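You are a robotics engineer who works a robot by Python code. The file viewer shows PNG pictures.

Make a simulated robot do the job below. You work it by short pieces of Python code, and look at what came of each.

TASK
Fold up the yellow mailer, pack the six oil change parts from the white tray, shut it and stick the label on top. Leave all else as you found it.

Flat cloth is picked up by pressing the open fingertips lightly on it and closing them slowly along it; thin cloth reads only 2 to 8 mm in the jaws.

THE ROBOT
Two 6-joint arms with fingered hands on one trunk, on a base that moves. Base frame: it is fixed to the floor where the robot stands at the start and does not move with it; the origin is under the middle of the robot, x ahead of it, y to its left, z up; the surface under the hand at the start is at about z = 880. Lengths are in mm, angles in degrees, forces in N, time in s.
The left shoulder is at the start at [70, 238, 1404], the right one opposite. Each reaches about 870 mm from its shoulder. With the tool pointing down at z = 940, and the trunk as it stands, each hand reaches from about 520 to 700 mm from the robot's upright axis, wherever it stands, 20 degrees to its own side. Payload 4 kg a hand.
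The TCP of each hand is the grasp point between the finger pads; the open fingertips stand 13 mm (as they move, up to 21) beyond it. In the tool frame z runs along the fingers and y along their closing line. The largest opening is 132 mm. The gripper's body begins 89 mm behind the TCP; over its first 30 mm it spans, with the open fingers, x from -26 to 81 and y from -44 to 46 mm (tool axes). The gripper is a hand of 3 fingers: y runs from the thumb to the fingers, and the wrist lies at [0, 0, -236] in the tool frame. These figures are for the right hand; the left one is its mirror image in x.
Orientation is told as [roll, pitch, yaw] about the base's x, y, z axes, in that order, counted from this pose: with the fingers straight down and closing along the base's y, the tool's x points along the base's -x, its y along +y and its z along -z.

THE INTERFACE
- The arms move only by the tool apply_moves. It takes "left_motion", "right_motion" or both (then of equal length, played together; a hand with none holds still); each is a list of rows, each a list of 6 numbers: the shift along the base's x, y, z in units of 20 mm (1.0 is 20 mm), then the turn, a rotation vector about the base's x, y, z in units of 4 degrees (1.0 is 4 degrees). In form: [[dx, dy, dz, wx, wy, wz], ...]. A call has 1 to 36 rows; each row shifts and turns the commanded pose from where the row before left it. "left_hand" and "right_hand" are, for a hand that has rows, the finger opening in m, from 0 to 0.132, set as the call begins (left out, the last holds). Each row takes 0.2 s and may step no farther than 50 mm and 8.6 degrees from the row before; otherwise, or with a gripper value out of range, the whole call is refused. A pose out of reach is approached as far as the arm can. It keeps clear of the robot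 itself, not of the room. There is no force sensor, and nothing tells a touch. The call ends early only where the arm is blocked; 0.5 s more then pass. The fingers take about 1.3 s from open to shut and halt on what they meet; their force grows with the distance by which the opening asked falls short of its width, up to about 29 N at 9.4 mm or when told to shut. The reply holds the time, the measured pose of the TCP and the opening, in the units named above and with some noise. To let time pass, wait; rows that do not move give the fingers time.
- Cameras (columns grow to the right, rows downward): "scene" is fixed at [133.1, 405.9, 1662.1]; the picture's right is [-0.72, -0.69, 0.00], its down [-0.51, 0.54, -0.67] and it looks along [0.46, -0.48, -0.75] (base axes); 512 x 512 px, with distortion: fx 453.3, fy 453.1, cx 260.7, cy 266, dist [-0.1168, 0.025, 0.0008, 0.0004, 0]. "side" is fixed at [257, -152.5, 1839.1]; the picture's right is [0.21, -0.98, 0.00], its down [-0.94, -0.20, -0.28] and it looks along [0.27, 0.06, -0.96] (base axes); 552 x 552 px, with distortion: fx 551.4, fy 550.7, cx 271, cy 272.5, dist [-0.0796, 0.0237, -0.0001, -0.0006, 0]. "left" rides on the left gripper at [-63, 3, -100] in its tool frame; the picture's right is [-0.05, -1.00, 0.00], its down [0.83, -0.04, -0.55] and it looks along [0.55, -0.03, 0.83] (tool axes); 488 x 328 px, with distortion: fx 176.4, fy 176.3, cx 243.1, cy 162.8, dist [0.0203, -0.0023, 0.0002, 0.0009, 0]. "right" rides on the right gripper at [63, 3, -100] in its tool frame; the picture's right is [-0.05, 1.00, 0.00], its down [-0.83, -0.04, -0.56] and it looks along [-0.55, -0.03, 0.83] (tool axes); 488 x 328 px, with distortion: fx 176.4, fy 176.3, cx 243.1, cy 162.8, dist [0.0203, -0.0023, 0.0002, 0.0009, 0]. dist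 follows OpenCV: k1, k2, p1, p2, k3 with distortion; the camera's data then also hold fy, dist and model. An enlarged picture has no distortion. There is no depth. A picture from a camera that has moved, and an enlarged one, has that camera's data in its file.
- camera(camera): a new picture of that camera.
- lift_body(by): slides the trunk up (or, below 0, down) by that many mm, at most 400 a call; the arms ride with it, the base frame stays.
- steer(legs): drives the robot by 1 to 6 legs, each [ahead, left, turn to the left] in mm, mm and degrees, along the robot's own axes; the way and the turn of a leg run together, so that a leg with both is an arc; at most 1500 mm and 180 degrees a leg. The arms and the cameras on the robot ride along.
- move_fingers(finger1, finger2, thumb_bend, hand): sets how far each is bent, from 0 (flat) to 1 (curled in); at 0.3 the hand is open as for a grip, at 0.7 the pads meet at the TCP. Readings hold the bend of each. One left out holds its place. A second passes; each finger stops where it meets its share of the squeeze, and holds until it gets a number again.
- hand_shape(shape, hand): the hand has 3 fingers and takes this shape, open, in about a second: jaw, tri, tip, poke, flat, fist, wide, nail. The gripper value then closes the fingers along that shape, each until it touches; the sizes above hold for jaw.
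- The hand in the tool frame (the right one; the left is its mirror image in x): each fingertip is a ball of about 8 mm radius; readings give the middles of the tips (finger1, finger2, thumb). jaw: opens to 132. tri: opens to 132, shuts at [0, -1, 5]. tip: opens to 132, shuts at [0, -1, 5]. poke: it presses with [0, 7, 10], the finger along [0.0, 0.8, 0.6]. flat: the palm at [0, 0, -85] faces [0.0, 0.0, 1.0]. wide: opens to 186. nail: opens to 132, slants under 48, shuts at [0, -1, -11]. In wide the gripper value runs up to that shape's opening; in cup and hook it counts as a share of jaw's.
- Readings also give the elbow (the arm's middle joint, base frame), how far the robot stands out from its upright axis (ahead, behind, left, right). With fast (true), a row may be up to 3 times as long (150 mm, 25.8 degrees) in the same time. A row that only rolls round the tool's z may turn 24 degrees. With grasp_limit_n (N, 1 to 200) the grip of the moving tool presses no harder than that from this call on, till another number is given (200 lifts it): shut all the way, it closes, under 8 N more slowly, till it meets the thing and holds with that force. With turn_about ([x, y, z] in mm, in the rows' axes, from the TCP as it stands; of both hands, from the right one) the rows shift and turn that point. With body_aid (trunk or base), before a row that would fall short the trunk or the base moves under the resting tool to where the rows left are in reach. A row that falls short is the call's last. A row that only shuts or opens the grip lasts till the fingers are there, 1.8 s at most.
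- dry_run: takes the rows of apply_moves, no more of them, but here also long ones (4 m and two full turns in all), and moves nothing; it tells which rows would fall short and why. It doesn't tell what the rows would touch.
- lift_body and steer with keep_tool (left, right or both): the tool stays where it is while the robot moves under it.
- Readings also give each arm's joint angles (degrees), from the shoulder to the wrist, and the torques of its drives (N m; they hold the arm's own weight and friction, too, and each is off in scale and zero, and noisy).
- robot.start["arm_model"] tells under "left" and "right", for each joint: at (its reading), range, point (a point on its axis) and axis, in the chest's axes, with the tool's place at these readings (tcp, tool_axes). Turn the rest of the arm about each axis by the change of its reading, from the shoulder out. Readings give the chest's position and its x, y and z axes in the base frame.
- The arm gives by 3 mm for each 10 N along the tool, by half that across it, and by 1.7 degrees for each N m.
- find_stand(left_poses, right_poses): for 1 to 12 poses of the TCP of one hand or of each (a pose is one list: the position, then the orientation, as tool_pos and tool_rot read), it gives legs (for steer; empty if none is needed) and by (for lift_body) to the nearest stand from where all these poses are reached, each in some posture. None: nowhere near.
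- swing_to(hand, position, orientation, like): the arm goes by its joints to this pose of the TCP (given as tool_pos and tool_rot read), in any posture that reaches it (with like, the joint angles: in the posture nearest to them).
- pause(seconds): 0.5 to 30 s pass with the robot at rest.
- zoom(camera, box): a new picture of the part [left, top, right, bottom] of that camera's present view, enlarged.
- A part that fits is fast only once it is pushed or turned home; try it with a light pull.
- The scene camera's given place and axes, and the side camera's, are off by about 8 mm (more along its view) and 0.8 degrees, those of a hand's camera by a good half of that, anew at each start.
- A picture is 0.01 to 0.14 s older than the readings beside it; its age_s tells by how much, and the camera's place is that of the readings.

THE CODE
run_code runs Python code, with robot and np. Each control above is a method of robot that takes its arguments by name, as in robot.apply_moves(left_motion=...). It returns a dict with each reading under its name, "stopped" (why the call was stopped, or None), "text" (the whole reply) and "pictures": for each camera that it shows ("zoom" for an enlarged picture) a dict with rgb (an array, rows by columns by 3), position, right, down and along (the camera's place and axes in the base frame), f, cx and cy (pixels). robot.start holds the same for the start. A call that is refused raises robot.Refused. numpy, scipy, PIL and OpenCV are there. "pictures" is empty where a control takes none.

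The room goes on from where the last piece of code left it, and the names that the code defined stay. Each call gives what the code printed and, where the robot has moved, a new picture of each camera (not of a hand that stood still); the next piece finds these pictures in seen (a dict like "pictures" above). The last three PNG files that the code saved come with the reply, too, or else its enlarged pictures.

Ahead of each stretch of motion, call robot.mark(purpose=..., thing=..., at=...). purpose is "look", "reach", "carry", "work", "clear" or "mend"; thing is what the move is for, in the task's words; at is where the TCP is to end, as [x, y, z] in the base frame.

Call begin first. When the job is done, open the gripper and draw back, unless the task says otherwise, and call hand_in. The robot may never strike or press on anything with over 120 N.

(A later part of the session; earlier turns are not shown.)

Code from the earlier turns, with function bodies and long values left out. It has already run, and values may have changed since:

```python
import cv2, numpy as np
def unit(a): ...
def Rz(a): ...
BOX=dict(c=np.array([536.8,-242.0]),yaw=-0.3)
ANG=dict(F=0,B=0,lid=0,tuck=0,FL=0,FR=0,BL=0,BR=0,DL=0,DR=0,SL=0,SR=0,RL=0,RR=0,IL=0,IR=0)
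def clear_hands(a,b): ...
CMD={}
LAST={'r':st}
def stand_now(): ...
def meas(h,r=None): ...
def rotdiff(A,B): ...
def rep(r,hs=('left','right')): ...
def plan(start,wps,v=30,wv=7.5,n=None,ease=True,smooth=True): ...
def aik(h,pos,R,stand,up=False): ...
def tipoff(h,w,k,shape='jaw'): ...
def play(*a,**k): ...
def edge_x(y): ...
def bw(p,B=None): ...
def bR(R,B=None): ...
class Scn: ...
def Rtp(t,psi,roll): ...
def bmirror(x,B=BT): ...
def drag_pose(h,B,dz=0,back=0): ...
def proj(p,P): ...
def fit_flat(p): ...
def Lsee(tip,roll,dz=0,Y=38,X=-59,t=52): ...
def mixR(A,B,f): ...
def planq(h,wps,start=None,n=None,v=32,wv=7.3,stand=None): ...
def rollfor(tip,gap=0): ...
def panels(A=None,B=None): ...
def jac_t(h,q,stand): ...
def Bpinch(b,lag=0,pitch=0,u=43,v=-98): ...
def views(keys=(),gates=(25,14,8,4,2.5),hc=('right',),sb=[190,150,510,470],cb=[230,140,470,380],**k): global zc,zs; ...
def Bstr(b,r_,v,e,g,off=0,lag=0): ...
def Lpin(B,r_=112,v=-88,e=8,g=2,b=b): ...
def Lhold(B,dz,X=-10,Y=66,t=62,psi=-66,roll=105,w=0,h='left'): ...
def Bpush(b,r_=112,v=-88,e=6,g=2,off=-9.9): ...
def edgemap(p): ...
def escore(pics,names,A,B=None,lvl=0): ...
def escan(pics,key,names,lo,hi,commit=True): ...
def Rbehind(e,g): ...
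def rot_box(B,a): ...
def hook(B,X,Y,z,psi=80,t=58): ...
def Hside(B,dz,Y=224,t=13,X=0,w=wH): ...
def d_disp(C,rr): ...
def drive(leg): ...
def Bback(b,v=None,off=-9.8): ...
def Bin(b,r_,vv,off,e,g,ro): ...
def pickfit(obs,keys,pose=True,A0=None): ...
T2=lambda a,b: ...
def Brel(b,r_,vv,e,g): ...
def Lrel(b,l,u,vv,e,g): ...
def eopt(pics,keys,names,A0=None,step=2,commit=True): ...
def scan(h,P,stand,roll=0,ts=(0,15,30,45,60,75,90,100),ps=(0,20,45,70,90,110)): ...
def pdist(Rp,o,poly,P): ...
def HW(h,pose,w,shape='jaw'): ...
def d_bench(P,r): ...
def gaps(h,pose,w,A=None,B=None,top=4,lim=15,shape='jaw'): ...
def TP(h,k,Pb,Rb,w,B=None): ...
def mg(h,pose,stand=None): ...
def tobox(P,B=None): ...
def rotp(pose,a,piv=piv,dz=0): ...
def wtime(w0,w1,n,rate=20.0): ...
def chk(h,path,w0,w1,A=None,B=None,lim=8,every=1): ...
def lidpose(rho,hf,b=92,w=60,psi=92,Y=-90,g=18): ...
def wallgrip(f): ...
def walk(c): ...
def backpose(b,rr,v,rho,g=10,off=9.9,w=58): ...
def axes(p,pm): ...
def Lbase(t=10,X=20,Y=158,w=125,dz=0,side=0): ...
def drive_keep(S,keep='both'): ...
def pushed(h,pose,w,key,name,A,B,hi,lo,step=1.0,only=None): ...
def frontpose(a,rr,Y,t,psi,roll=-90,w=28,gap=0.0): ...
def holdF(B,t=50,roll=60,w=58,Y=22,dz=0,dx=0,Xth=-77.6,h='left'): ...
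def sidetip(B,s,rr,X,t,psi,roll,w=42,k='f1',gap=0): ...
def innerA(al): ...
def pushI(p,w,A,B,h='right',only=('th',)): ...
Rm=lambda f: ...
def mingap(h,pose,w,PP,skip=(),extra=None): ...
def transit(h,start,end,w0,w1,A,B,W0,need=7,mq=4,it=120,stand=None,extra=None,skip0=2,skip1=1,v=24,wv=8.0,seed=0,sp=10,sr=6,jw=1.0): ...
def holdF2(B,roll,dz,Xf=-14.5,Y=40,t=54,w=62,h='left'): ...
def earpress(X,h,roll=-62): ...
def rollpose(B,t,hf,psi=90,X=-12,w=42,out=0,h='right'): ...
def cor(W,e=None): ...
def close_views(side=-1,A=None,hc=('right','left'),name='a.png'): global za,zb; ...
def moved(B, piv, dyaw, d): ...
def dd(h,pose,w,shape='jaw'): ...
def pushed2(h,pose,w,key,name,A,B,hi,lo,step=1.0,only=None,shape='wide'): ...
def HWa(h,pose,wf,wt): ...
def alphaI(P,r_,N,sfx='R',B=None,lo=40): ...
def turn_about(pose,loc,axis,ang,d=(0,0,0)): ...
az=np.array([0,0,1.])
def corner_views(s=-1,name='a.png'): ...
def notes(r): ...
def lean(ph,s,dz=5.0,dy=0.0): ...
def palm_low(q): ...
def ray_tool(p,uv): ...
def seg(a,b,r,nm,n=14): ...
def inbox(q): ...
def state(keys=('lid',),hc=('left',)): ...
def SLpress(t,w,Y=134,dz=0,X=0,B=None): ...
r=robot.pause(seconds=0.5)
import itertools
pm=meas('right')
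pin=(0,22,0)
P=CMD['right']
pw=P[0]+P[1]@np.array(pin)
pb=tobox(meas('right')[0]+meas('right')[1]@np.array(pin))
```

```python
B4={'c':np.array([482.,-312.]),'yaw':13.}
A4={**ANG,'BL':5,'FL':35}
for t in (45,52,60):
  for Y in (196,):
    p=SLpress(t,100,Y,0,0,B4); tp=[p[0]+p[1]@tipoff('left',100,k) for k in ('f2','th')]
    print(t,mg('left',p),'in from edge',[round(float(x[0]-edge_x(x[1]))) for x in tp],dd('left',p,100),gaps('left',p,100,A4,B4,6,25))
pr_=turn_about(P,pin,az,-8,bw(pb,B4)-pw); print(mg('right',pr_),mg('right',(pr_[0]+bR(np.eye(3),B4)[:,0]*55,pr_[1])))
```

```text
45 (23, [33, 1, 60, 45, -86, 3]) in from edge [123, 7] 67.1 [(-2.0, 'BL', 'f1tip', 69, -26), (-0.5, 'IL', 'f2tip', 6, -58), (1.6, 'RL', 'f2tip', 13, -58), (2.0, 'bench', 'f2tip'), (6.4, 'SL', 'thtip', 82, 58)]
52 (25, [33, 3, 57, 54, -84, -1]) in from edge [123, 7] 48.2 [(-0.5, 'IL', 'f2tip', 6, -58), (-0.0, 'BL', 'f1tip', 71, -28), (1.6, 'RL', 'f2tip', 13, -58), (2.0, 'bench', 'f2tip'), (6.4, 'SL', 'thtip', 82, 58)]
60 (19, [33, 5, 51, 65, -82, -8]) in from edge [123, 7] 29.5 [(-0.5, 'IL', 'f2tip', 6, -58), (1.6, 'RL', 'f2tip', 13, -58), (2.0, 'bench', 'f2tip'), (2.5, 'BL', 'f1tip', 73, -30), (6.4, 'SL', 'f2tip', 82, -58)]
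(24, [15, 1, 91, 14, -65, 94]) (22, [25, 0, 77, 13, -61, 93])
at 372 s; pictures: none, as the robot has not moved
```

```python
Q=CMD['left']; zl=unit(Q[1][:,2]*[1,1,0])
hov=SLpress(52,100,210,22,0,B4)
W=[(Q[0]-zl*30+az*6,Q[1]),(Q[0]-zl*52+az*16,mixR(Q[1],hov[1],0.3)),hov]
pl_=plan(Q,W,v=16,wv=5); n=len(pl_); print(n,[np.round(p[0]).astype(int).tolist() for p in pl_])
fs=np.r_[np.zeros(3),0.5-0.5*np.cos(np.linspace(0,np.pi,n-2)[1:])]
pr=[turn_about(P,pin,az,-8*f,(bw(pb,B4)-pw-np.array([1,3.5,0]))*[1,1,0]*f) for f in fs]
B19,_=moved(BOX,pb,19-BOX['yaw'],(0,0))
for i,f in enumerate(fs):
    g=min(1,i/3); B0={'c':BOX['c']+(B19['c']-BOX['c'])*g,'yaw':BOX['yaw']+(19-BOX['yaw'])*g}
    Bi={'c':B0['c']+(B4['c']-B19['c'])*f,'yaw':B0['yaw']-6*f}
    print(i,np.round(tobox(pl_[i][0],Bi)),gaps('left',pl_[i],min(100,70+20*i),A4,Bi,3,10),dd('left',pl_[i],100))
```

```text
9 [[408, -142, 911], [404, -130, 913], [402, -118, 917], [398, -104, 923], [396, -98, 926], [401, -98, 926], [410, -100, 925], [425, -104, 923], [434, -107, 921]]
0 [ 52. 138.  31.] [] 47.2
1 [ 44. 152.  33.] [] 50.2
2 [ 35. 167.  36.] [(4.1, 'FL', 'thtip', 75, 23)] 53.1
3 [ 21. 186.  43.] [(6.8, 'BL', 'f1tip', 56, -59)] 57.3
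4 [ 11. 200.  46.] [(6.9, 'BL', 'f1tip', 72, -62)] 56.4
5 [  0. 208.  46.] [] 57.4
6 [ -6. 214.  45.] [] 57.7
7 [ -4. 213.  42.] [] 58.2
8 [ -1. 210.  40.] [] 58.3
at 372 s; pictures: none, as the robot has not moved
```

```python
W=[(Q[0]+np.array([-2,28,6.]),Q[1]),(Q[0]+np.array([4,50,15.]),mixR(Q[1],hov[1],0.4)),hov]
pl_=plan(Q,W,v=16,wv=5,n=9)
for i,f in enumerate(fs):
    g=min(1,i/3); B0={'c':BOX['c']+(B19['c']-BOX['c'])*g,'yaw':BOX['yaw']+(19-BOX['yaw'])*g}
    Bi={'c':B0['c']+(B4['c']-B19['c'])*f,'yaw':B0['yaw']-6*f}
    print(i,np.round(tobox(pl_[i][0],Bi)),gaps('left',pl_[i],min(100,70+20*i),A4,Bi,3,10),dd('left',pl_[i],100))
fs2=np.r_[0,fs,1]; pl_=pl_+[pl_[-1]]*2
pr=[turn_about(P,pin,az,-8*f,(bw(pb,B4)-pw-np.array([1,3.5,0]))*[1,1,0]*f) for f in fs2]
robot.mark(purpose='mend',thing='yellow mailer: set it back on the bench and reach over the left panel',at=[float(x) for x in pl_[-1][0]])
r=play(pl_,pr[:len(pl_)],lw=100); print(r['left_fingertips'],r['right_fingertips'])
BOX.update(B4); ANG.update(BL=5,FL=35)
state()
```

```text
0 [ 52. 137.  31.] [] 46.8
1 [ 46. 151.  33.] [] 47.7
2 [ 39. 163.  36.] [(5.5, 'FL', 'thtip', 75, 23)] 48.2
3 [ 31. 180.  41.] [] 47.9
4 [ 26. 194.  45.] [] 47.9
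5 [ 16. 204.  45.] [] 49.9
6 [  6. 211.  44.] [] 52.3
7 [  0. 212.  42.] [] 55.7
8 [ -1. 210.  40.] [] 58.3
t 374.7 stopped None stand [-169.3 -241.1    3.6  -74.3]
left [ 432.6 -107.   920.9] w 98.1 q [ 31   5  64  56 -88   3]  err [-1.55  0.41  0.24] rot [-0.21  0.61 -0.2 ]
right [ 490.  -395.9  916.4] w 14.2 q [ 14   2  93  14 -65  94]  err [ 0.52  3.11 -0.84] rot [-0.19 -0.52  0.1 ]
[[-12.4, 57.5, 4.8], [11.3, 58.3, 5.8], [0.0, -59.0, 3.7]] [[12.9, 32.9, 4.9], [-12.0, 38.5, 6.5], [-0.3, 10.8, -10.4]]
box [ 479.84 -312.62   14.31] {'lid': (-5.5, 9)} n 572 rms 1.13
left [[61, 195, 51], [64, 208, 32], [-54, 213, 34]]
right [[-4, -118, 32], [-21, -116, 14], [-20, -94, 41]]
at 375 s; pictures: scene, right, left, side, a.png
```

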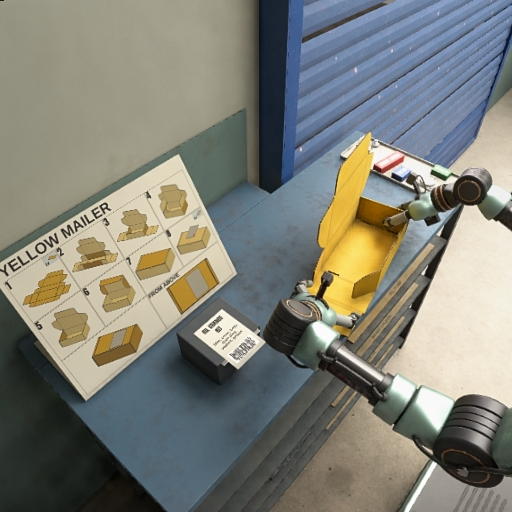

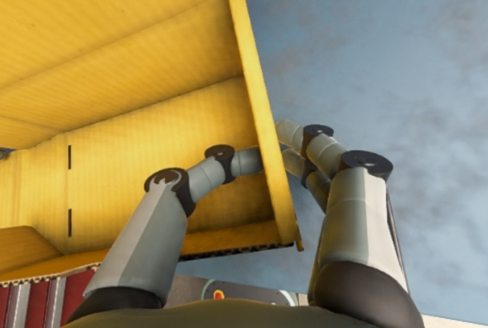

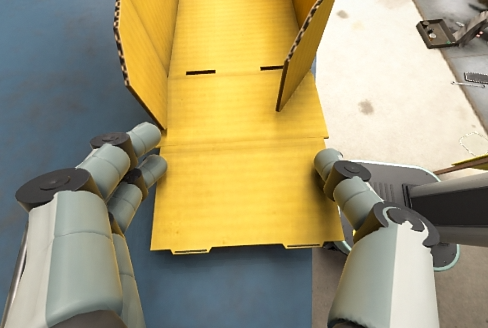

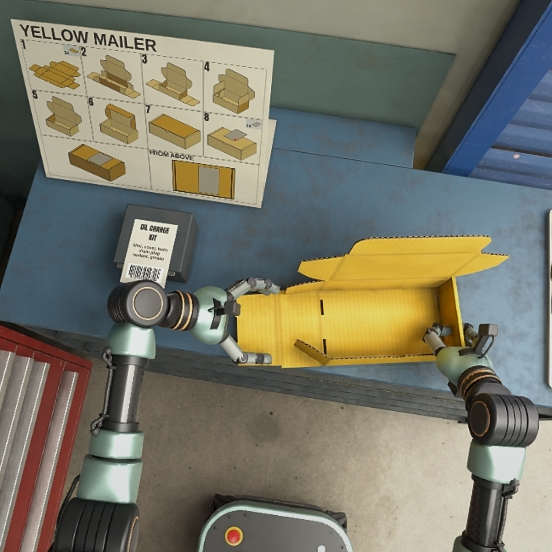

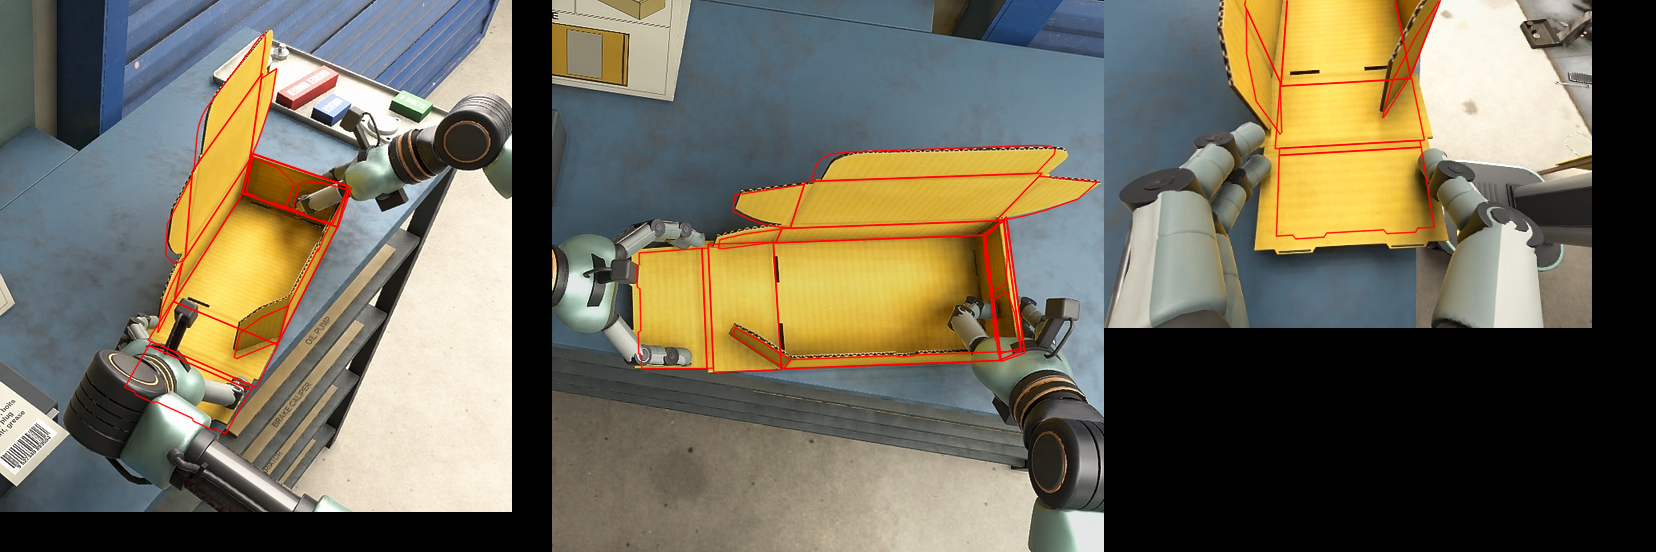

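```python
ANG.update(roll=2.0,up=4.0)
state(('roll','up','lid'))
```

```text
box [ 477.61 -306.19   14.64] {'roll': (3.6, 0), 'up': (9.6, 0), 'lid': (-5.5, 10)} n 681 rms 1.17
left [[62, 187, 51], [66, 201, 32], [-52, 207, 34]]
right [[-4, -125, 32], [-21, -123, 14], [-20, -101, 41]]
at 375 s; pictures: a.png
```

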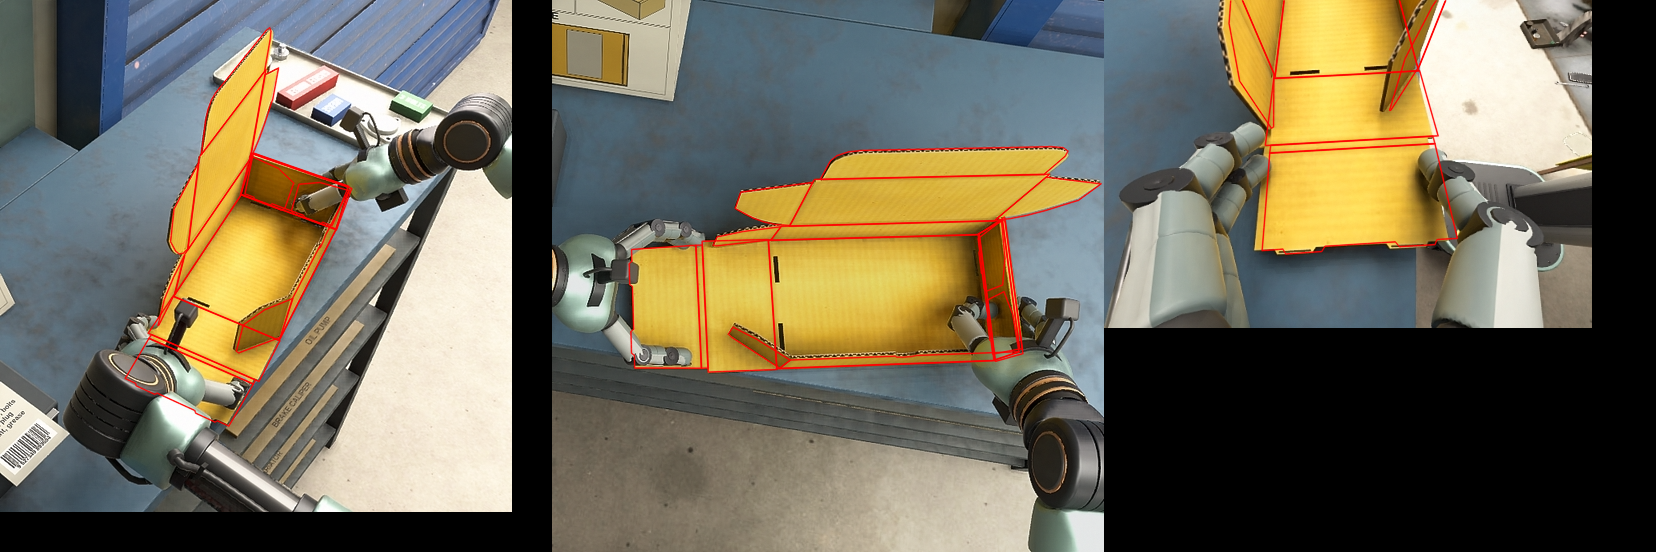

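```python
ANG.update(roll=0,up=0); BOX.update(c=np.array([478.6,-308.]),yaw=14.5)
ax=bR(np.eye(3),BOX)[:,0]; ay=bR(np.eye(3),BOX)[:,1]
hp_=cor([SLpress(52,100,205,0,0)],np.array([1.5,-0.4,0]))[0]
Q=CMD['left']; print(np.round(tobox(Q[0]),1),np.round(tobox(hp_[0]),1))
mid=(hp_[0]+az*19,hp_[1])
pl_=[mid,(hp_[0]+az*9,hp_[1]),(hp_[0]+az*1,hp_[1]),(hp_[0]-az*6-ay*2,hp_[1]),(hp_[0]-az*13-ay*4,hp_[1])]
P=CMD['right']
pr=[turn_about(P,(0,37,5.5),ax,-a) for a in (0.5,2.2,3.8,4.5,4.5)]
robot.mark(purpose='work',thing='yellow mailer: hold the left panel down',at=[float(x) for x in hp_[0]])
r=play(pl_,pr); print(r['left_fingertips'],r['right_fingertips'],r['left_joint torques'],r['right_joint torques'])
state()
```

```text
[  7.2 205.3  40.5] [  0.8 204.3  18.5]
t 376.9 stopped None stand [-169.3 -241.1    3.6  -75.2]
left [ 427.2 -110.4  896.9] w 100.1 q [ 29   4  62  56 -83   0]  err [-1.96  3.45 11.24] rot [-0.28 -1.13 -0.  ]
right [ 488.6 -394.5  913.4] w 14.0 q [ 14  -1  92   9 -64  92]  err [-0.63  3.58 -1.07] rot [-0.02 -0.52  0.3 ]
[[-12.4, 57.5, 4.8], [12.3, 58.7, 4.6], [0.6, -59.5, 3.7]] [[12.9, 32.9, 4.9], [-12.0, 38.5, 6.5], [-0.3, 10.8, -10.4]] [1.94, 3.35, -0.64, -1.3, -3.7, 0.14, 0.51] [15.0, 1.54, 1.25, 7.76, -0.28, 1.35, 0.19]
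box [ 479.86 -306.56   13.6 ] {'lid': (-4.1, 9)} n 669 rms 0.99
left [[51, 189, 29], [55, 204, 10], [-64, 203, 8]]
right [[-4, -122, 32], [-22, -122, 13], [-21, -98, 39]]
at 377 s; pictures: scene, right, left, side, a.png
```

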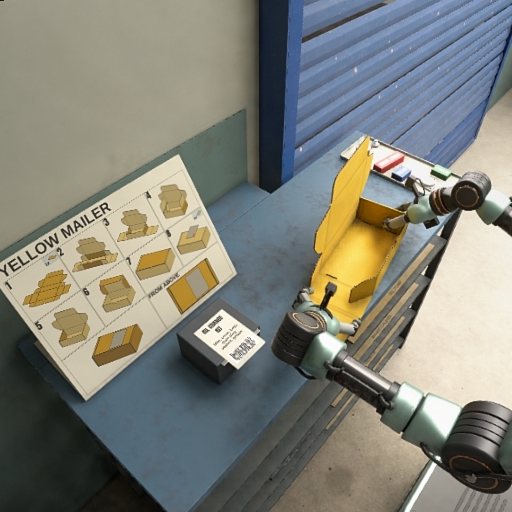

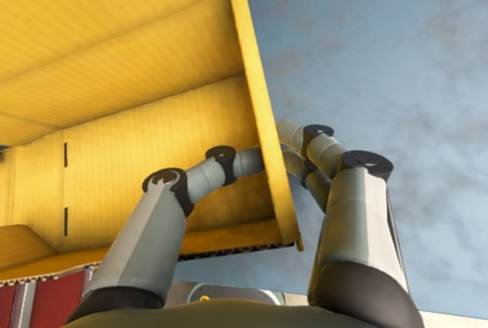

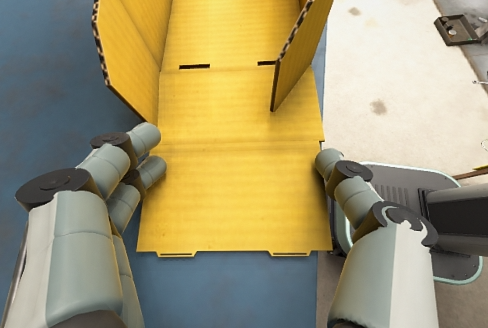

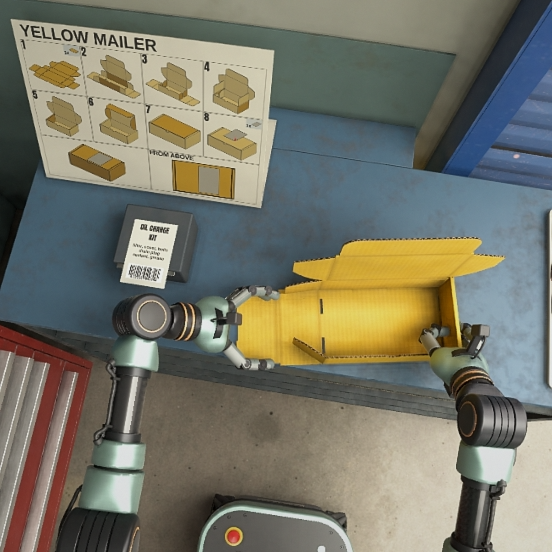

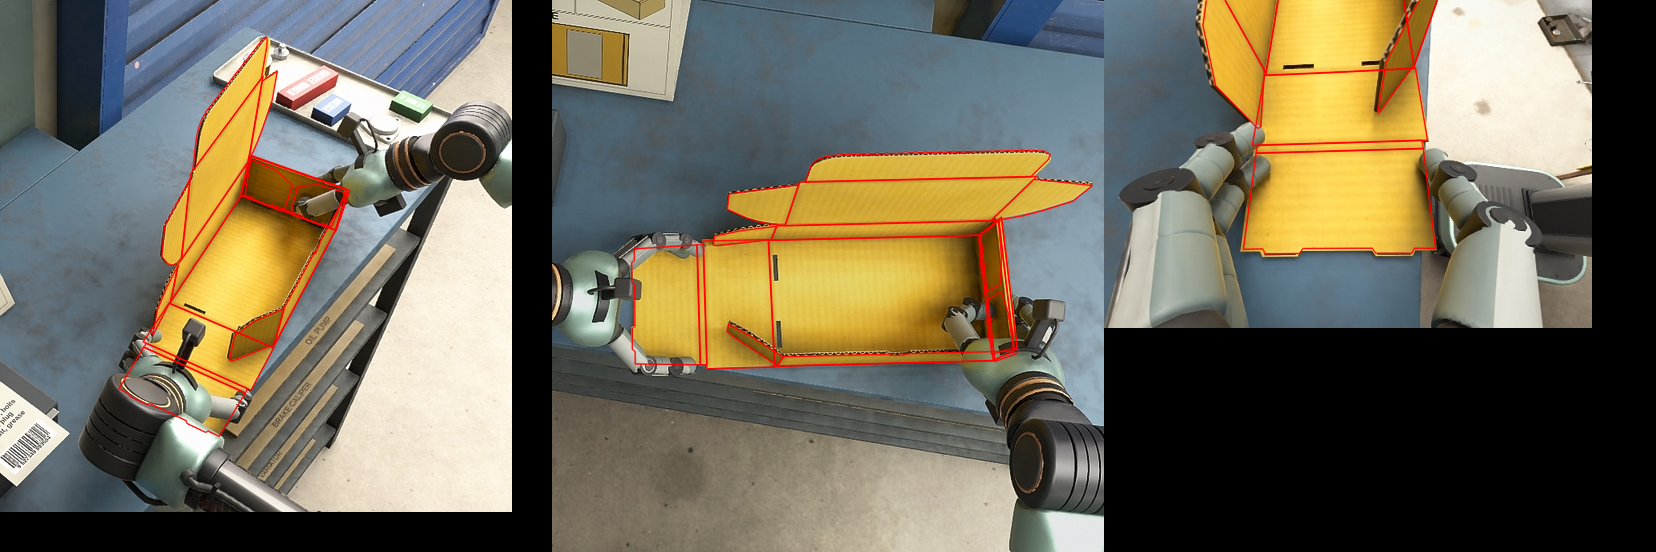

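```python
ax=bR(np.eye(3),BOX)[:,0]; ay=bR(np.eye(3),BOX)[:,1]
P=CMD['right']
path=[(P[0]+ax*s+ay*0.02*s+az*0.8,P[1]) for s in (4,12,21,30)]
robot.mark(purpose='work',thing='yellow mailer: bring the palm over the top of the right inner wall',at=[float(x) for x in path[-1][0]])
r=play(None,path); print(r['left_fingertips'],r['right_fingertips'],r['left_joint torques'],r['right_joint torques'])
state()
```

```text
t 378.2 stopped None stand [-169.3 -241.3    3.6  -74.9]
left [ 428.8 -114.3  895.9] w 101.6 q [ 28   4  63  55 -82   0]  err [-0.36 -0.45 10.24] rot [ 0.06 -1.61  0.42]
right [ 518.2 -389.7  916.5] w 13.4 q [ 19  -2  86   8 -63  92]  err [-0.05  0.74  1.23] rot [-0.26 -0.6   0.3 ]
[[-12.4, 57.5, 4.8], [11.8, 62.7, 3.6], [0.1, -59.4, 4.4]] [[12.9, 32.9, 4.9], [-12.4, 39.1, 5.7], [0.0, 12.3, -10.4]] [2.74, 4.48, -0.63, 0.22, -3.0, -0.74, 0.61] [16.34, -4.09, 0.85, 7.71, 0.55, 1.17, 0.26]
box [ 500.15 -305.     18.01] {'lid': (-4.1, 9)} n 638 rms 1.12
left [[46, 186, 29], [55, 200, 11], [-68, 207, 7]]
right [[-4, -121, 35], [-22, -120, 17], [-19, -98, 42]]
at 378 s; pictures: scene, right, left, side, a.png
```

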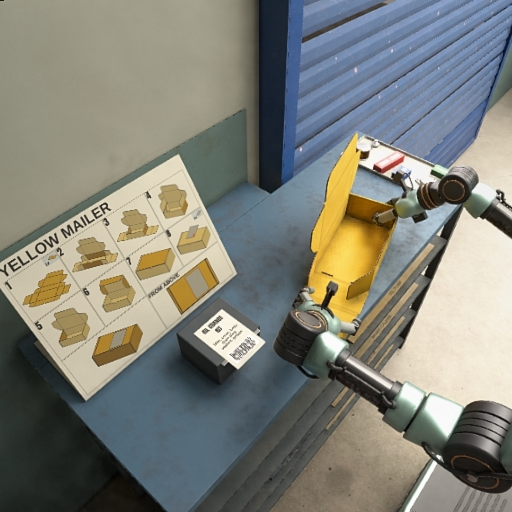

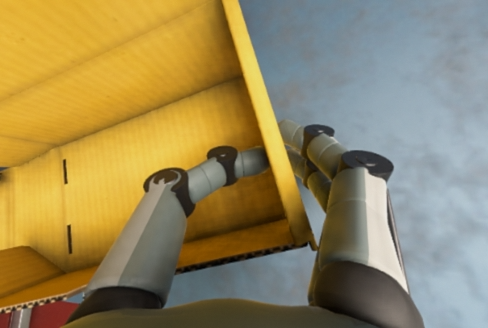

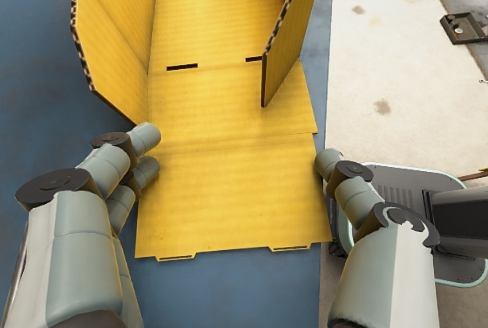

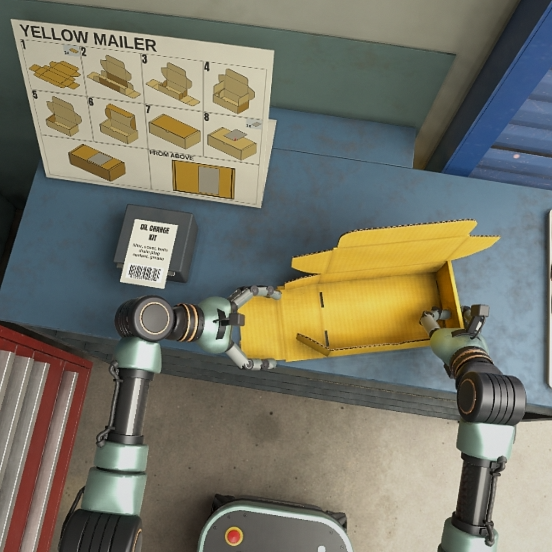

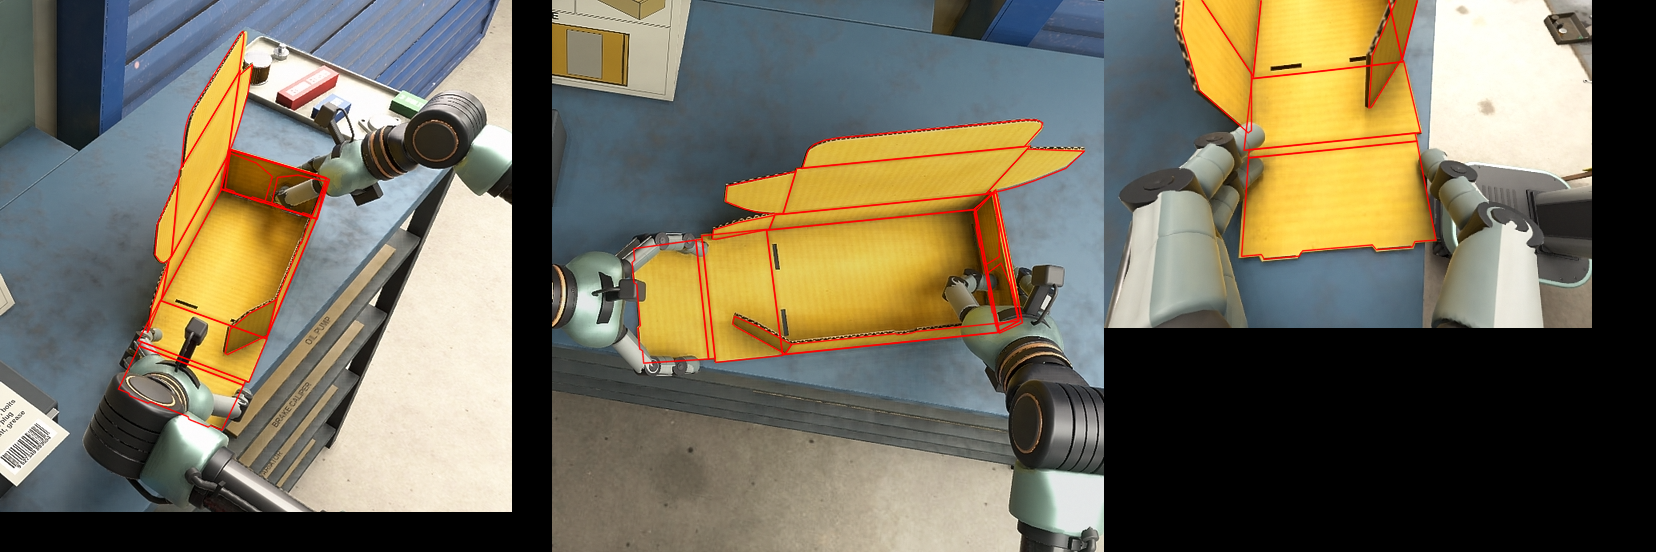

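```python
ax=bR(np.eye(3),BOX)[:,0]; ay=bR(np.eye(3),BOX)[:,1]
pm=meas('right'); print(np.round(Rz(-BOX['yaw'])@pm[1],2))
pin=(0,25,0); P=CMD['right']; pw=P[0]+P[1]@np.array(pin); pb=tobox(pm[0]+pm[1]@np.array(pin))
def Lpress(B,t,psi,X=25,Y=-107.5,h=86.3,roll=90): return TP('left','f2',(X,Y,h),Rtp(t,psi,roll),0,B)
A5={**ANG,'B':92,'F':92,'lid':-4}
for ul in (0,12,24):
 for byaw in (10,18,26):
  best=None
  for cx in (430,450,470):
    for cy in range(-290,-130,15):
      Bq={'c':np.array([cx,cy],float),'yaw':byaw}
      pr_=turn_about(turn_about(P,pin,ay,ul),pin,az,byaw-BOX['yaw'],bw(pb,Bq)-pw); b=mg('right',pr_)
      if not b or (best and b[0]<=best[0]): continue
      for t,psi in itertools.product((55,62,70),(-86,-78)):
        pl=Lpress(Bq,t,psi); a=mg('left',pl)
        m=min(a[0] if a else -50,b[0])
        if best is None or m>best[0]: best=(m,cx,cy,t,psi,a,b,pl,pr_,Bq)
  print(ul,byaw,best[:7],clear_hands(('left',*best[7],0),('right',*best[8],20)),[g for g in gaps('left',best[7],0,A5,best[9],8,15) if g[1] in('lid','DL','tuck','B','F','DR')])
```

```text
[[ 0.7  -0.22  0.68]
 [-0.29 -0.96 -0.02]
 [ 0.66 -0.18 -0.73]]
0 10 (-4, 470, -290, 62, -86, (-4, [61, -21, 11, 56, -54, -1]), (0, [12, -9, 95, -5, -64, 100])) ('th-palm', 15.7) [(4.5, 'lid', 'f1', 59, -75), (11.9, 'DR', 'f1', -7, 48)]
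0 18 (-1, 470, -290, 70, -86, (-1, [58, -20, 11, 69, -48, -9]), (10, [15, -5, 92, 5, -65, 92])) ('th-th', 12.6) [(4.5, 'lid', 'f2', 32, -61), (13.0, 'DR', 'f1', -4, 44)]
0 26 (-3, 470, -230, 70, -86, (-3, [41, -16, 43, 56, -52, 10]), (-2, [19, -10, 85, 5, -64, 84])) ('th-th', 12.6) [(4.5, 'lid', 'f2', 32, -61), (13.0, 'DR', 'f1', -4, 44)]
12 10 (-2, 470, -275, 55, -86, (-2, [63, -21, 11, 47, -56, 7]), (-2, [21, -11, 88, -9, -78, 102])) ('th-palm', -4.1) [(4.2, 'lid', 'f1', 62, -80), (10.8, 'DR', 'f1', -2, 49)]
12 18 (-1, 470, -290, 70, -86, (-1, [58, -20, 11, 69, -48, -9]), (11, [23, -6, 85, 0, -78, 94])) ('th-th', -2.1) [(4.5, 'lid', 'f2', 32, -61), (13.0, 'DR', 'f1', -4, 44)]
12 26 (-3, 470, -230, 70, -86, (-3, [41, -16, 43, 56, -52, 10]), (0, [27, -12, 78, -2, -76, 88])) ('th-th', -2.1) [(4.5, 'lid', 'f2', 32, -61), (13.0, 'DR', 'f1', -4, 44)]
24 10 (0, 470, -260, 55, -86, (0, [61, -20, 16, 46, -59, 7]), (0, [30, -12, 76, -11, -88, 104])) ('th-palm', -25.5) [(4.2, 'lid', 'f1', 62, -80), (10.8, 'DR', 'f1', -2, 49)]
24 18 (0, 470, -245, 70, -86, (0, [47, -17, 32, 61, -56, 2]), (2, [33, -12, 72, -8, -87, 97])) ('th-th', -17.7) [(4.5, 'lid', 'f2', 32, -61), (13.0, 'DR', 'f1', -4, 44)]
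24 26 (0, 470, -215, 70, -86, (0, [40, -15, 45, 56, -54, 10]), (0, [37, -14, 64, -7, -84, 91])) ('th-th', -17.7) [(4.5, 'lid', 'f2', 32, -61), (13.0, 'DR', 'f1', -4, 44)]
at 378 s; pictures: none, as the robot has not moved
```

```python
pl0={(t,psi):Lpress(BOX,t,psi,X=22) for t in (55,62,70,78) for psi in (-86,-78)}
for tr in (-75,-150,-220,-290):
    best=None
    for dx,dy in itertools.product((-40,0,40,80),range(-150,26,25)):
        S=(-169.3+dx,-241.1+dy,3.6,tr); b=mg('right',P,S)
        if not b or (best and b[0]<=best[0]): continue
        for k,pl in pl0.items():
            a=mg('left',pl,S); m=min(a[0] if a else -50,b[0])
            if best is None or m>best[0]: best=(m,dx,dy,k,a,b)
    print(tr,best)
# with the robot where it is and the box moved instead
for tr in (-150,-220,-290):
    best=None; S=(-169.3,-241.1,3.6,tr)
    for dx,dy in itertools.product((-40,-20,0),range(0,121,20)):
        d=np.array([dx,dy,0.]); b=mg('right',(P[0]+d,P[1]),S)
        if not b or (best and b[0]<=best[0]): continue
        for k,pl in pl0.items():
            a=mg('left',(pl[0]+d,pl[1]),S); m=min(a[0] if a else -50,b[0])
            if best is None or m>best[0]: best=(m,dx,dy,k,a,b)
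    print('box moved',tr,best)
```

```text
-75 (-1, 0, -50, (78, -78), (-1, [55, -17, 11, 85, -44, -20]), (3, [21, -9, 83, 0, -62, 93]))
-150 (1, -40, -75, (70, -78), (1, [61, -16, 20, 62, -48, 8]), (2, [32, -12, 79, -3, -69, 95]))
-220 (3, -40, -75, (55, -78), (3, [69, -19, 27, 36, -61, 35]), (3, [36, -12, 84, -4, -79, 96]))
-290 (4, -40, -75, (78, -86), (4, [66, -14, 30, 66, -62, 15]), (7, [43, -13, 87, -4, -88, 97]))
box moved -150 (2, 0, 40, (78, -86), (2, [55, -17, 25, 72, -55, -2]), (5, [24, -8, 92, 1, -74, 94]))
box moved -220 (-1, 0, 60, (62, -86), (-1, [57, -20, 45, 42, -69, 29]), (-1, [30, -13, 96, -4, -84, 94]))
box moved -290 (0, 0, 60, (62, -86), (0, [62, -20, 49, 40, -75, 36]), (2, [37, -13, 99, -5, -94, 95]))
at 378 s; pictures: none, as the robot has not moved
```

```python
def rv(Q,R): return rotdiff(Q,R)
def dry2(Lw,Rw):
    a={}
    for h,W in (('left',Lw),('right',Rw)):
        rows=[]; pr=CMD[h]
        for p in W:
            rows.append(list((p[0]-pr[0])/20)+list(rotdiff(p[1],pr[1])/4)); pr=p
        a[h+'_motion']=[[float(x) for x in r_] for r_ in rows]
    return robot.dry_run(**a)['text']
for ry in (0,10,20):
    best=None
    for dx,dy in itertools.product((-50,-30,-10),range(0,161,10)):
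        d=np.array([dx,dy,0.]); pr_=turn_about(P,pin,az,ry,d); b=mg('right',pr_)
        if not b or (best and b[0]<=best[0]): continue
        for k,pl in pl0.items():
            a=mg('left',(pl[0]+d,pl[1])); m=min(a[0] if a else -50,b[0])
            if best is None or m>best[0]: best=(m,dx,dy,k,a,b,(pl[0]+d,pl[1]),pr_)
    print(ry,best[:6],clear_hands(('left',*best[6],0),('right',*best[7],20)))
    Lw=[(CMD['left'][0]+az*110,CMD['left'][1]),(best[6][0]+az*30+ay*80,best[6][1]),best[6]]; Rw=[best[7]]*3
    print('   ',dry2(Lw,Rw)[:420])
```

```text
0 (0, -30, 40, (78, -86), (0, [55, -17, 11, 82, -52, -20]), (0, [15, -9, 91, 1, -64, 92])) ('th-th', 5.3)
    every row is in reach
left fingertips at the last pose, as now bent (base frame): [[571.0, -347.0, 990.0], [573.0, -339.0, 966.0], [461.0, -387.0, 979.0]]
right fingertips at the last pose, as now bent (base frame): [[504.0, -379.0, 913.0], [487.0, -383.0, 895.0], [482.0, -361.0, 921.0]]
10 (2, -30, 60, (78, -86), (2, [48, -15, 24, 76, -55, -12]), (4, [16, -7, 89, 9, -66, 82])) ('th-th', 12.1)
    every row is in reach
left fingertips at the last pose, as now bent (base frame): [[571.0, -327.0, 990.0], [573.0, -319.0, 966.0], [461.0, -367.0, 979.0]]
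right fingertips at the last pose, as now bent (base frame): [[505.0, -357.0, 913.0], [489.0, -364.0, 895.0], [481.0, -342.0, 921.0]]
20 (4, -30, 80, (78, -86), (4, [46, -13, 29, 75, -58, -9]), (8, [18, -6, 87, 17, -69, 72])) ('th-th', 18.8)
    every row is in reach
left fingertips at the last pose, as now bent (base frame): [[571.0, -307.0, 990.0], [573.0, -299.0, 966.0], [461.0, -347.0, 979.0]]
right fingertips at the last pose, as now bent (base frame): [[505.0, -334.0, 913.0], [491.0, -344.0, 895.0], [479.0, -324.0, 921.0]]
at 378 s; pictures: scene, side
```

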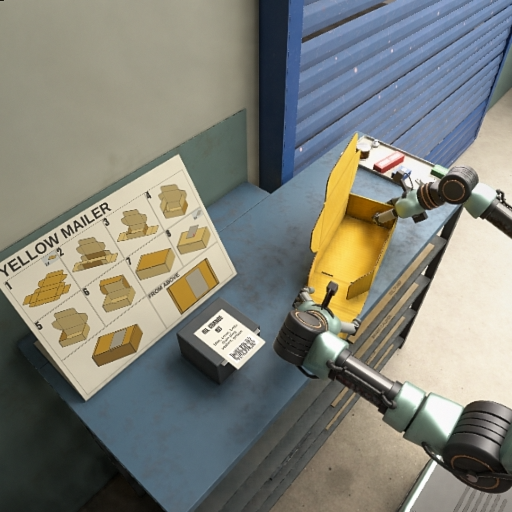

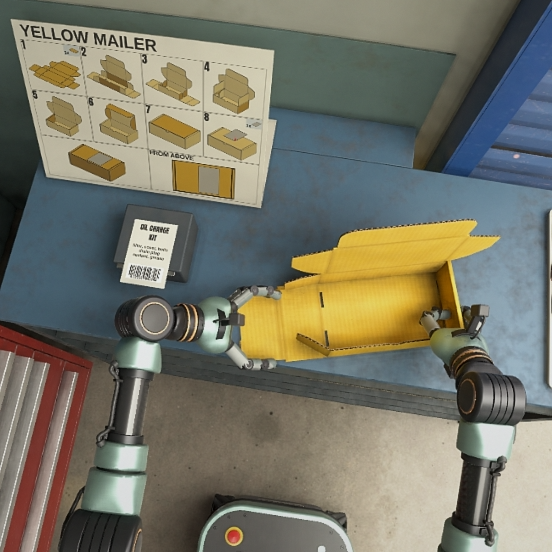

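```python
print(BOX, ANG)
print(CMD)
a=robot.camera(camera='scene'); b=robot.camera(camera='side')
from PIL import Image
Image.fromarray(np.hstack([np.array(Image.fromarray(a['pictures']['scene']['rgb']).resize((828,828))),np.array(Image.fromarray(b['pictures']['side']['rgb']).resize((828,828)))])).save('ov.png')
print(a['text'][:1500])
```

```text
{'c': array([ 500.15, -305.  ]), 'yaw': np.float64(18.00727260351376)} {'F': 91, 'B': 92, 'lid': np.float64(-4.143681764123768), 'tuck': 0, 'FL': 35, 'FR': 90, 'BL': 5, 'BR': 90, 'DL': 0, 'DR': 0, 'SL': 0, 'SR': 90, 'RL': 0, 'RR': 45, 'IL': 0, 'IR': 135, 'pitch': 0, 'roll': 0, 'up': 0}
{'left': (array([ 429.16, -113.85,  885.66]), array([[-0.06,  0.98,  0.2 ],
       [ 0.62,  0.19, -0.76],
       [-0.78,  0.08, -0.62]])), 'right': (array([ 518.25, -390.44,  915.27]), array([[ 0.76,  0.08,  0.65],
       [-0.06, -0.98,  0.19],
       [ 0.65, -0.18, -0.74]]))}
taken
at 378 s; pictures: ov.png
```

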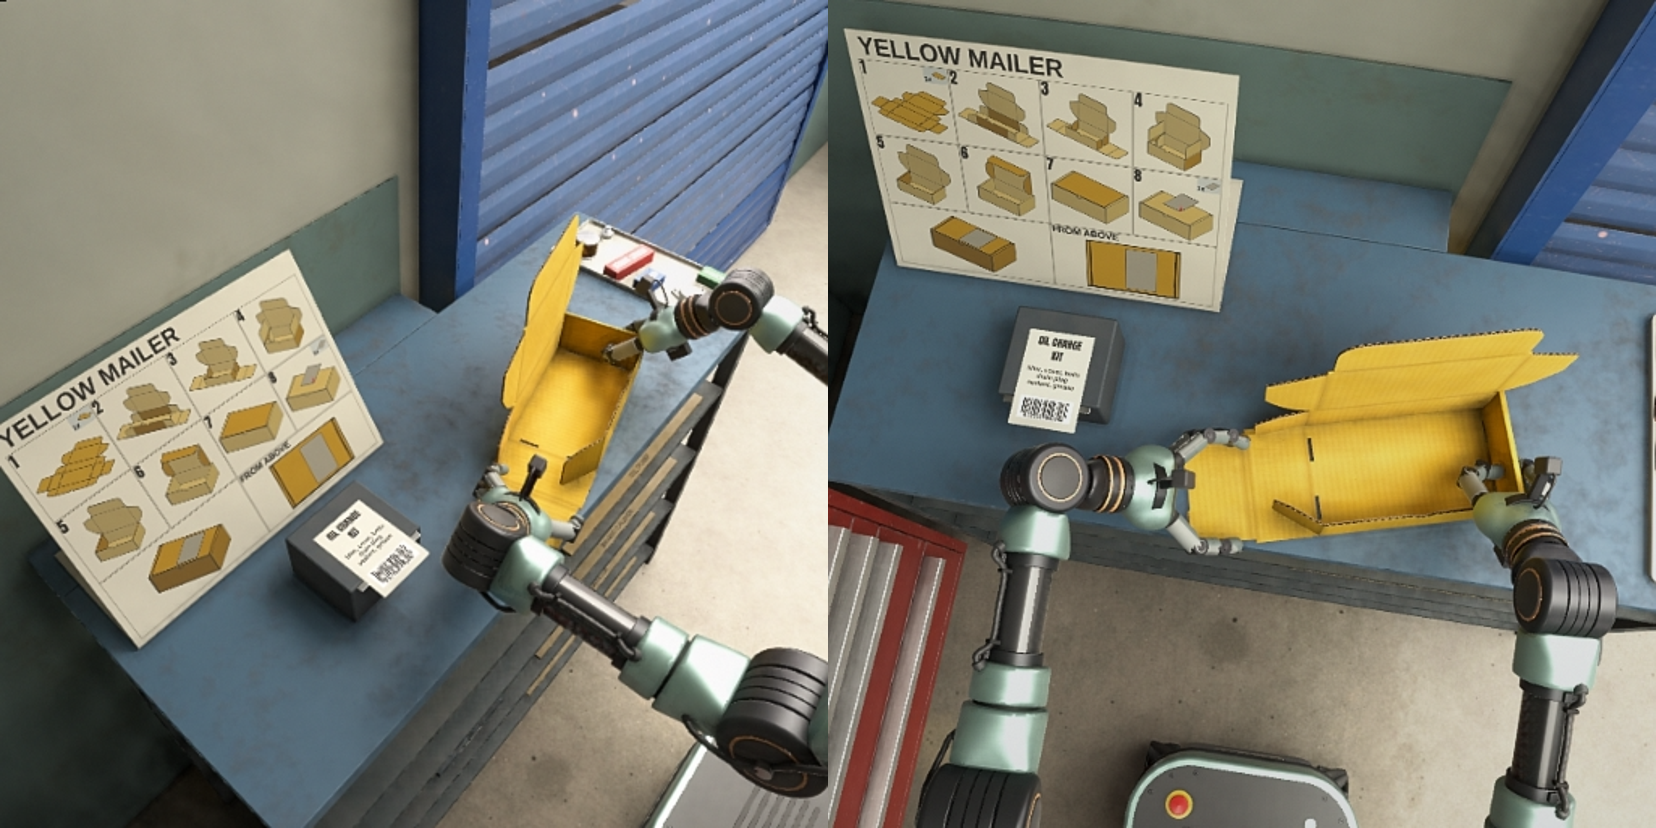

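```python
close_views(-1)
print({k:v for k,v in LAST['r'].items() if k not in('pictures','text')})
```

```text
{'stopped': None, 'time_s': 378.2, 'left_tool_pos': [428.8, -114.3, 895.9], 'left_tool_rot': [9.9, -51.7, -86.4], 'left_width': 101.6, 'left_shape': 'wide', 'left_bend': [0.4, 0.37, 0.39], 'left_fingertips': [[-12.4, 57.5, 4.8], [11.8, 62.7, 3.6], [0.1, -59.4, 4.4]], 'left_joint angles': [28.4, 3.8, 0.0, 62.9, 55.2, -82.5, -0.2], 'left_joint torques': [2.74, 4.48, -0.63, 0.22, -3.0, -0.74, 0.61], 'left_elbow': [66.2, 34.7, 1059.7], 'right_tool_pos': [518.2, -389.7, 916.5], 'right_tool_rot': [-13.8, 41.3, 175.7], 'right_width': 13.4, 'right_shape': 'fingers', 'right_bend': [0.55, 0.51, 0.88], 'right_fingertips': [[12.9, 32.9, 4.9], [-12.4, 39.1, 5.7], [0.0, 12.3, -10.4]], 'right_joint angles': [19.2, -1.5, 0.0, 85.6, 7.7, -62.7, 92.1], 'right_joint torques': [16.34, -4.09, 0.85, 7.71, 0.55, 1.17, 0.26], 'right_elbow': [48.7, -453.1, 1037.9], "right joints allow a turn about the tool's z of": [80.0, -260.0], 'trunk travel left (down, up)': [-775.0, 165.0], 'robot x, y, heading': [-169.3, -241.3, 3.6], 'stands out': [700.0, 258.0, 326.0, 295.0], 'chest position': [-168.3, -242.0, 1329.6], 'chest axes': [[0.9977, 0.0683, 0.0006], [-0.0683, 0.9977, 0.0008], [-0.0005, -0.0009, 1.0]]}
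at 378 s; pictures: a.png
```

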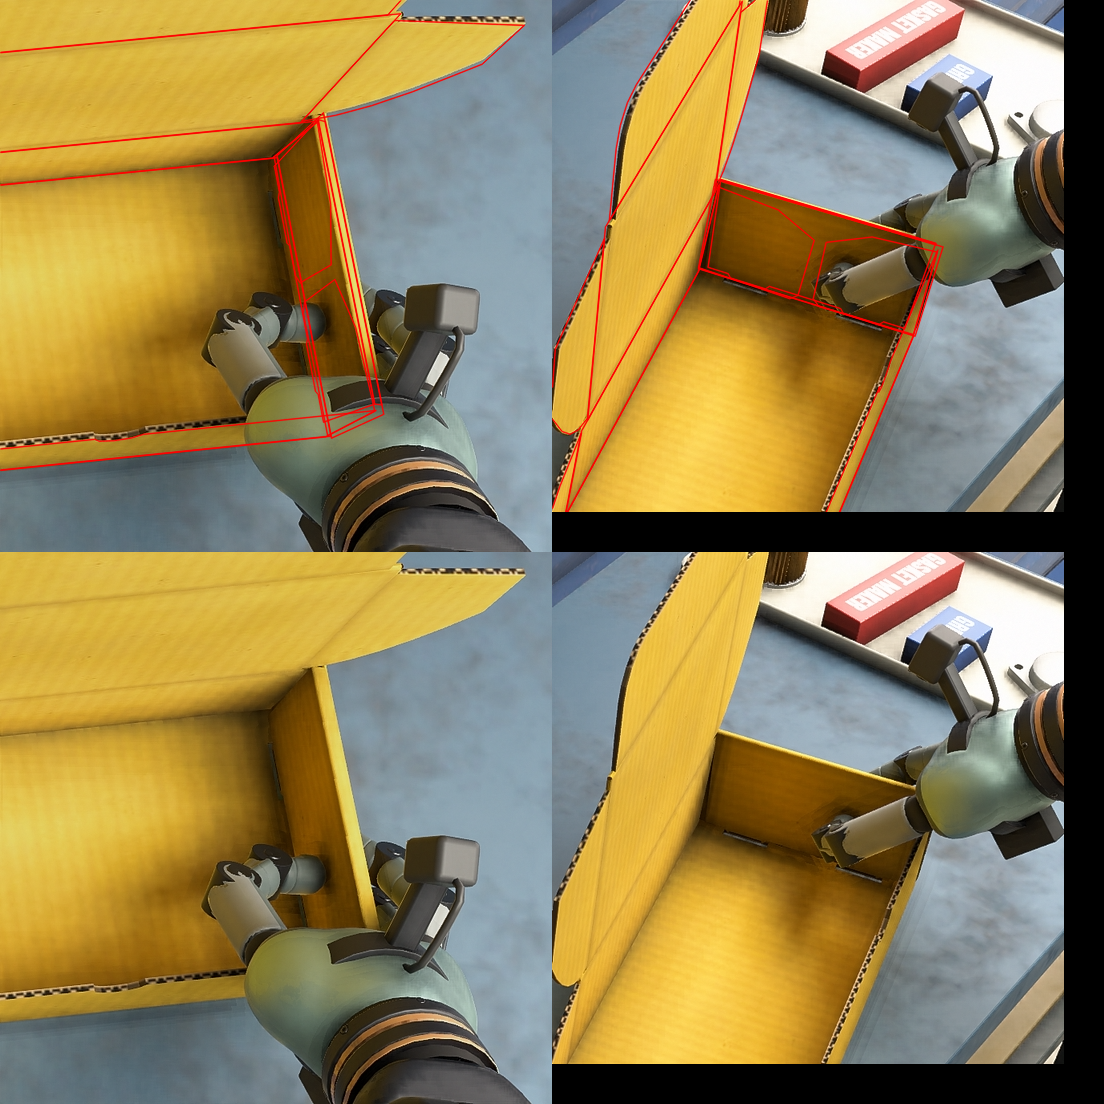

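```python
print(pin, pl0)
az=np.array([0,0,1.]); 
R10=turn_about(CMD['right'],pin,az,10)
res=[]
for X,t,psi in [(18,78,-86),(18,72,-86),(18,82,-86)]:
    Lp=Lpress(BOX,t,psi,X=X)
    print(X,t,psi,gaps('left',Lp,0,top=4,lim=25),clear_hands(('left',*Lp,0),('right',*R10,30)))
Lp=Lpress(BOX,78,-86,X=18)
def mm(h,p,S):
    a=aik(h,p[0],p[1],S); return a[0][1] if a else -40
for hd in (-20,-12,-5,3.6):
    best=[]
    for x in range(-220,-60,20):
        for y in range(-400,-100,10):
            for tr in (-75,):
                S=(x,y,hd,tr); a=mm('left',Lp,S); 
                if a<-5: continue
                b=mm('right',R10,S); best.append((round(min(a,b),1),S,round(a,1),round(b,1),round(mm('left',CMD['left'],S),1)))
    best.sort(reverse=True); print(hd,best[:4])
```

```text
(0, 25, 0) {(55, -86): (array([ 547.53, -406.36,  979.08]), array([[-0.21,  0.93,  0.31],
       [ 0.53,  0.37, -0.76],
       [-0.82, -0.  , -0.57]])), (55, -78): (array([ 548.42, -407.24,  979.08]), array([[-0.29,  0.87,  0.41],
       [ 0.5 ,  0.5 , -0.71],
       [-0.82, -0.  , -0.57]])), (62, -86): (array([ 546.95, -404.91,  979.35]), array([[-0.18,  0.93,  0.33],
       [ 0.44,  0.37, -0.82],
       [-0.88, -0.  , -0.47]])), (62, -78): (array([ 547.64, -405.89,  979.35]), array([[-0.23,  0.87,  0.44],
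       [ 0.41,  0.5 , -0.76],
       [-0.88, -0.  , -0.47]])), (70, -86): (array([ 546.27, -403.24,  979.42]), array([[-0.13,  0.93,  0.35],
       [ 0.32,  0.37, -0.87],
       [-0.94, -0.  , -0.34]])), (70, -78): (array([ 546.74, -404.33,  979.42]), array([[-0.17,  0.87,  0.47],
       [ 0.3 ,  0.5 , -0.81],
       [-0.94, -0.  , -0.34]])), (78, -86): (array([ 545.6 , -401.58,  979.24]), array([[-0.08,  0.93,  0.37],
       [ 0.19,  0.37, -0.91],
       [-0.98, -0.  , -0.21]])), (78, -78): (array([ 545.84, -402.78,  979.24]), array([[-0.1 ,  0.87,  0.49],
       [ 0.18,  0.5 , -0.85],
       [-0.98, -0.  , -0.21]]))}
18 78 -86 [(0.9, 'IR', 'f2tip', -10, 17), (0.9, 'RR', 'f2tip', 15, 18), (6.6, 'SR', 'f2tip', 85, 18), (11.4, 'lid', 'f2', 25, -59)] ('th-th', 9.3)
18 72 -86 [(0.9, 'IR', 'f2tip', -10, 17), (0.9, 'RR', 'f2tip', 15, 18), (6.6, 'SR', 'f2tip', 85, 18), (11.5, 'lid', 'f2', 30, -60)] ('th-th', 13.3)
18 82 -86 [(0.9, 'IR', 'f2tip', -10, 17), (0.9, 'RR', 'f2tip', 15, 18), (6.6, 'SR', 'f2tip', 85, 18), (11.4, 'lid', 'f2', 22, -58)] ('th-th', 6.4)
-20 [(10.4, (-160, -120, -20, -75), 10.4, 12.9, 43.1), (10.3, (-160, -130, -20, -75), 12.6, 10.3, 44.7), (8.9, (-180, -150, -20, -75), 8.9, 9.1, 47.3), (8.2, (-160, -110, -20, -75), 8.2, 13.9, 41.4)]
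-12 [(7.3, (-160, -180, -12, -75), 7.3, 9.7, 40.0), (6.5, (-160, -190, -12, -75), 9.1, 6.5, 41.1), (5.5, (-160, -170, -12, -75), 5.5, 13.0, 38.5), (4.3, (-180, -210, -12, -75), 4.3, 4.4, 40.6)]
-5 [(3.8, (-160, -240, -5, -75), 3.8, 6.6, 35.4), (3.2, (-160, -250, -5, -75), 5.2, 3.2, 35.2), (2.3, (-160, -230, -5, -75), 2.3, 10.0, 35.5), (2.1, (-140, -240, -5, -75), 2.1, 3.5, 35.5)]
3.6 [(3.2, (-140, -300, 3.6, -75), 3.2, 4.9, 29.5), (2.0, (-140, -290, 3.6, -75), 2.0, 8.8, 29.8), (1.0, (-140, -280, 3.6, -75), 1.0, 12.8, 30.0), (1.0, (-140, -310, 3.6, -75), 4.2, 1.0, 29.3)]
at 378 s; pictures: none, as the robot has not moved
```

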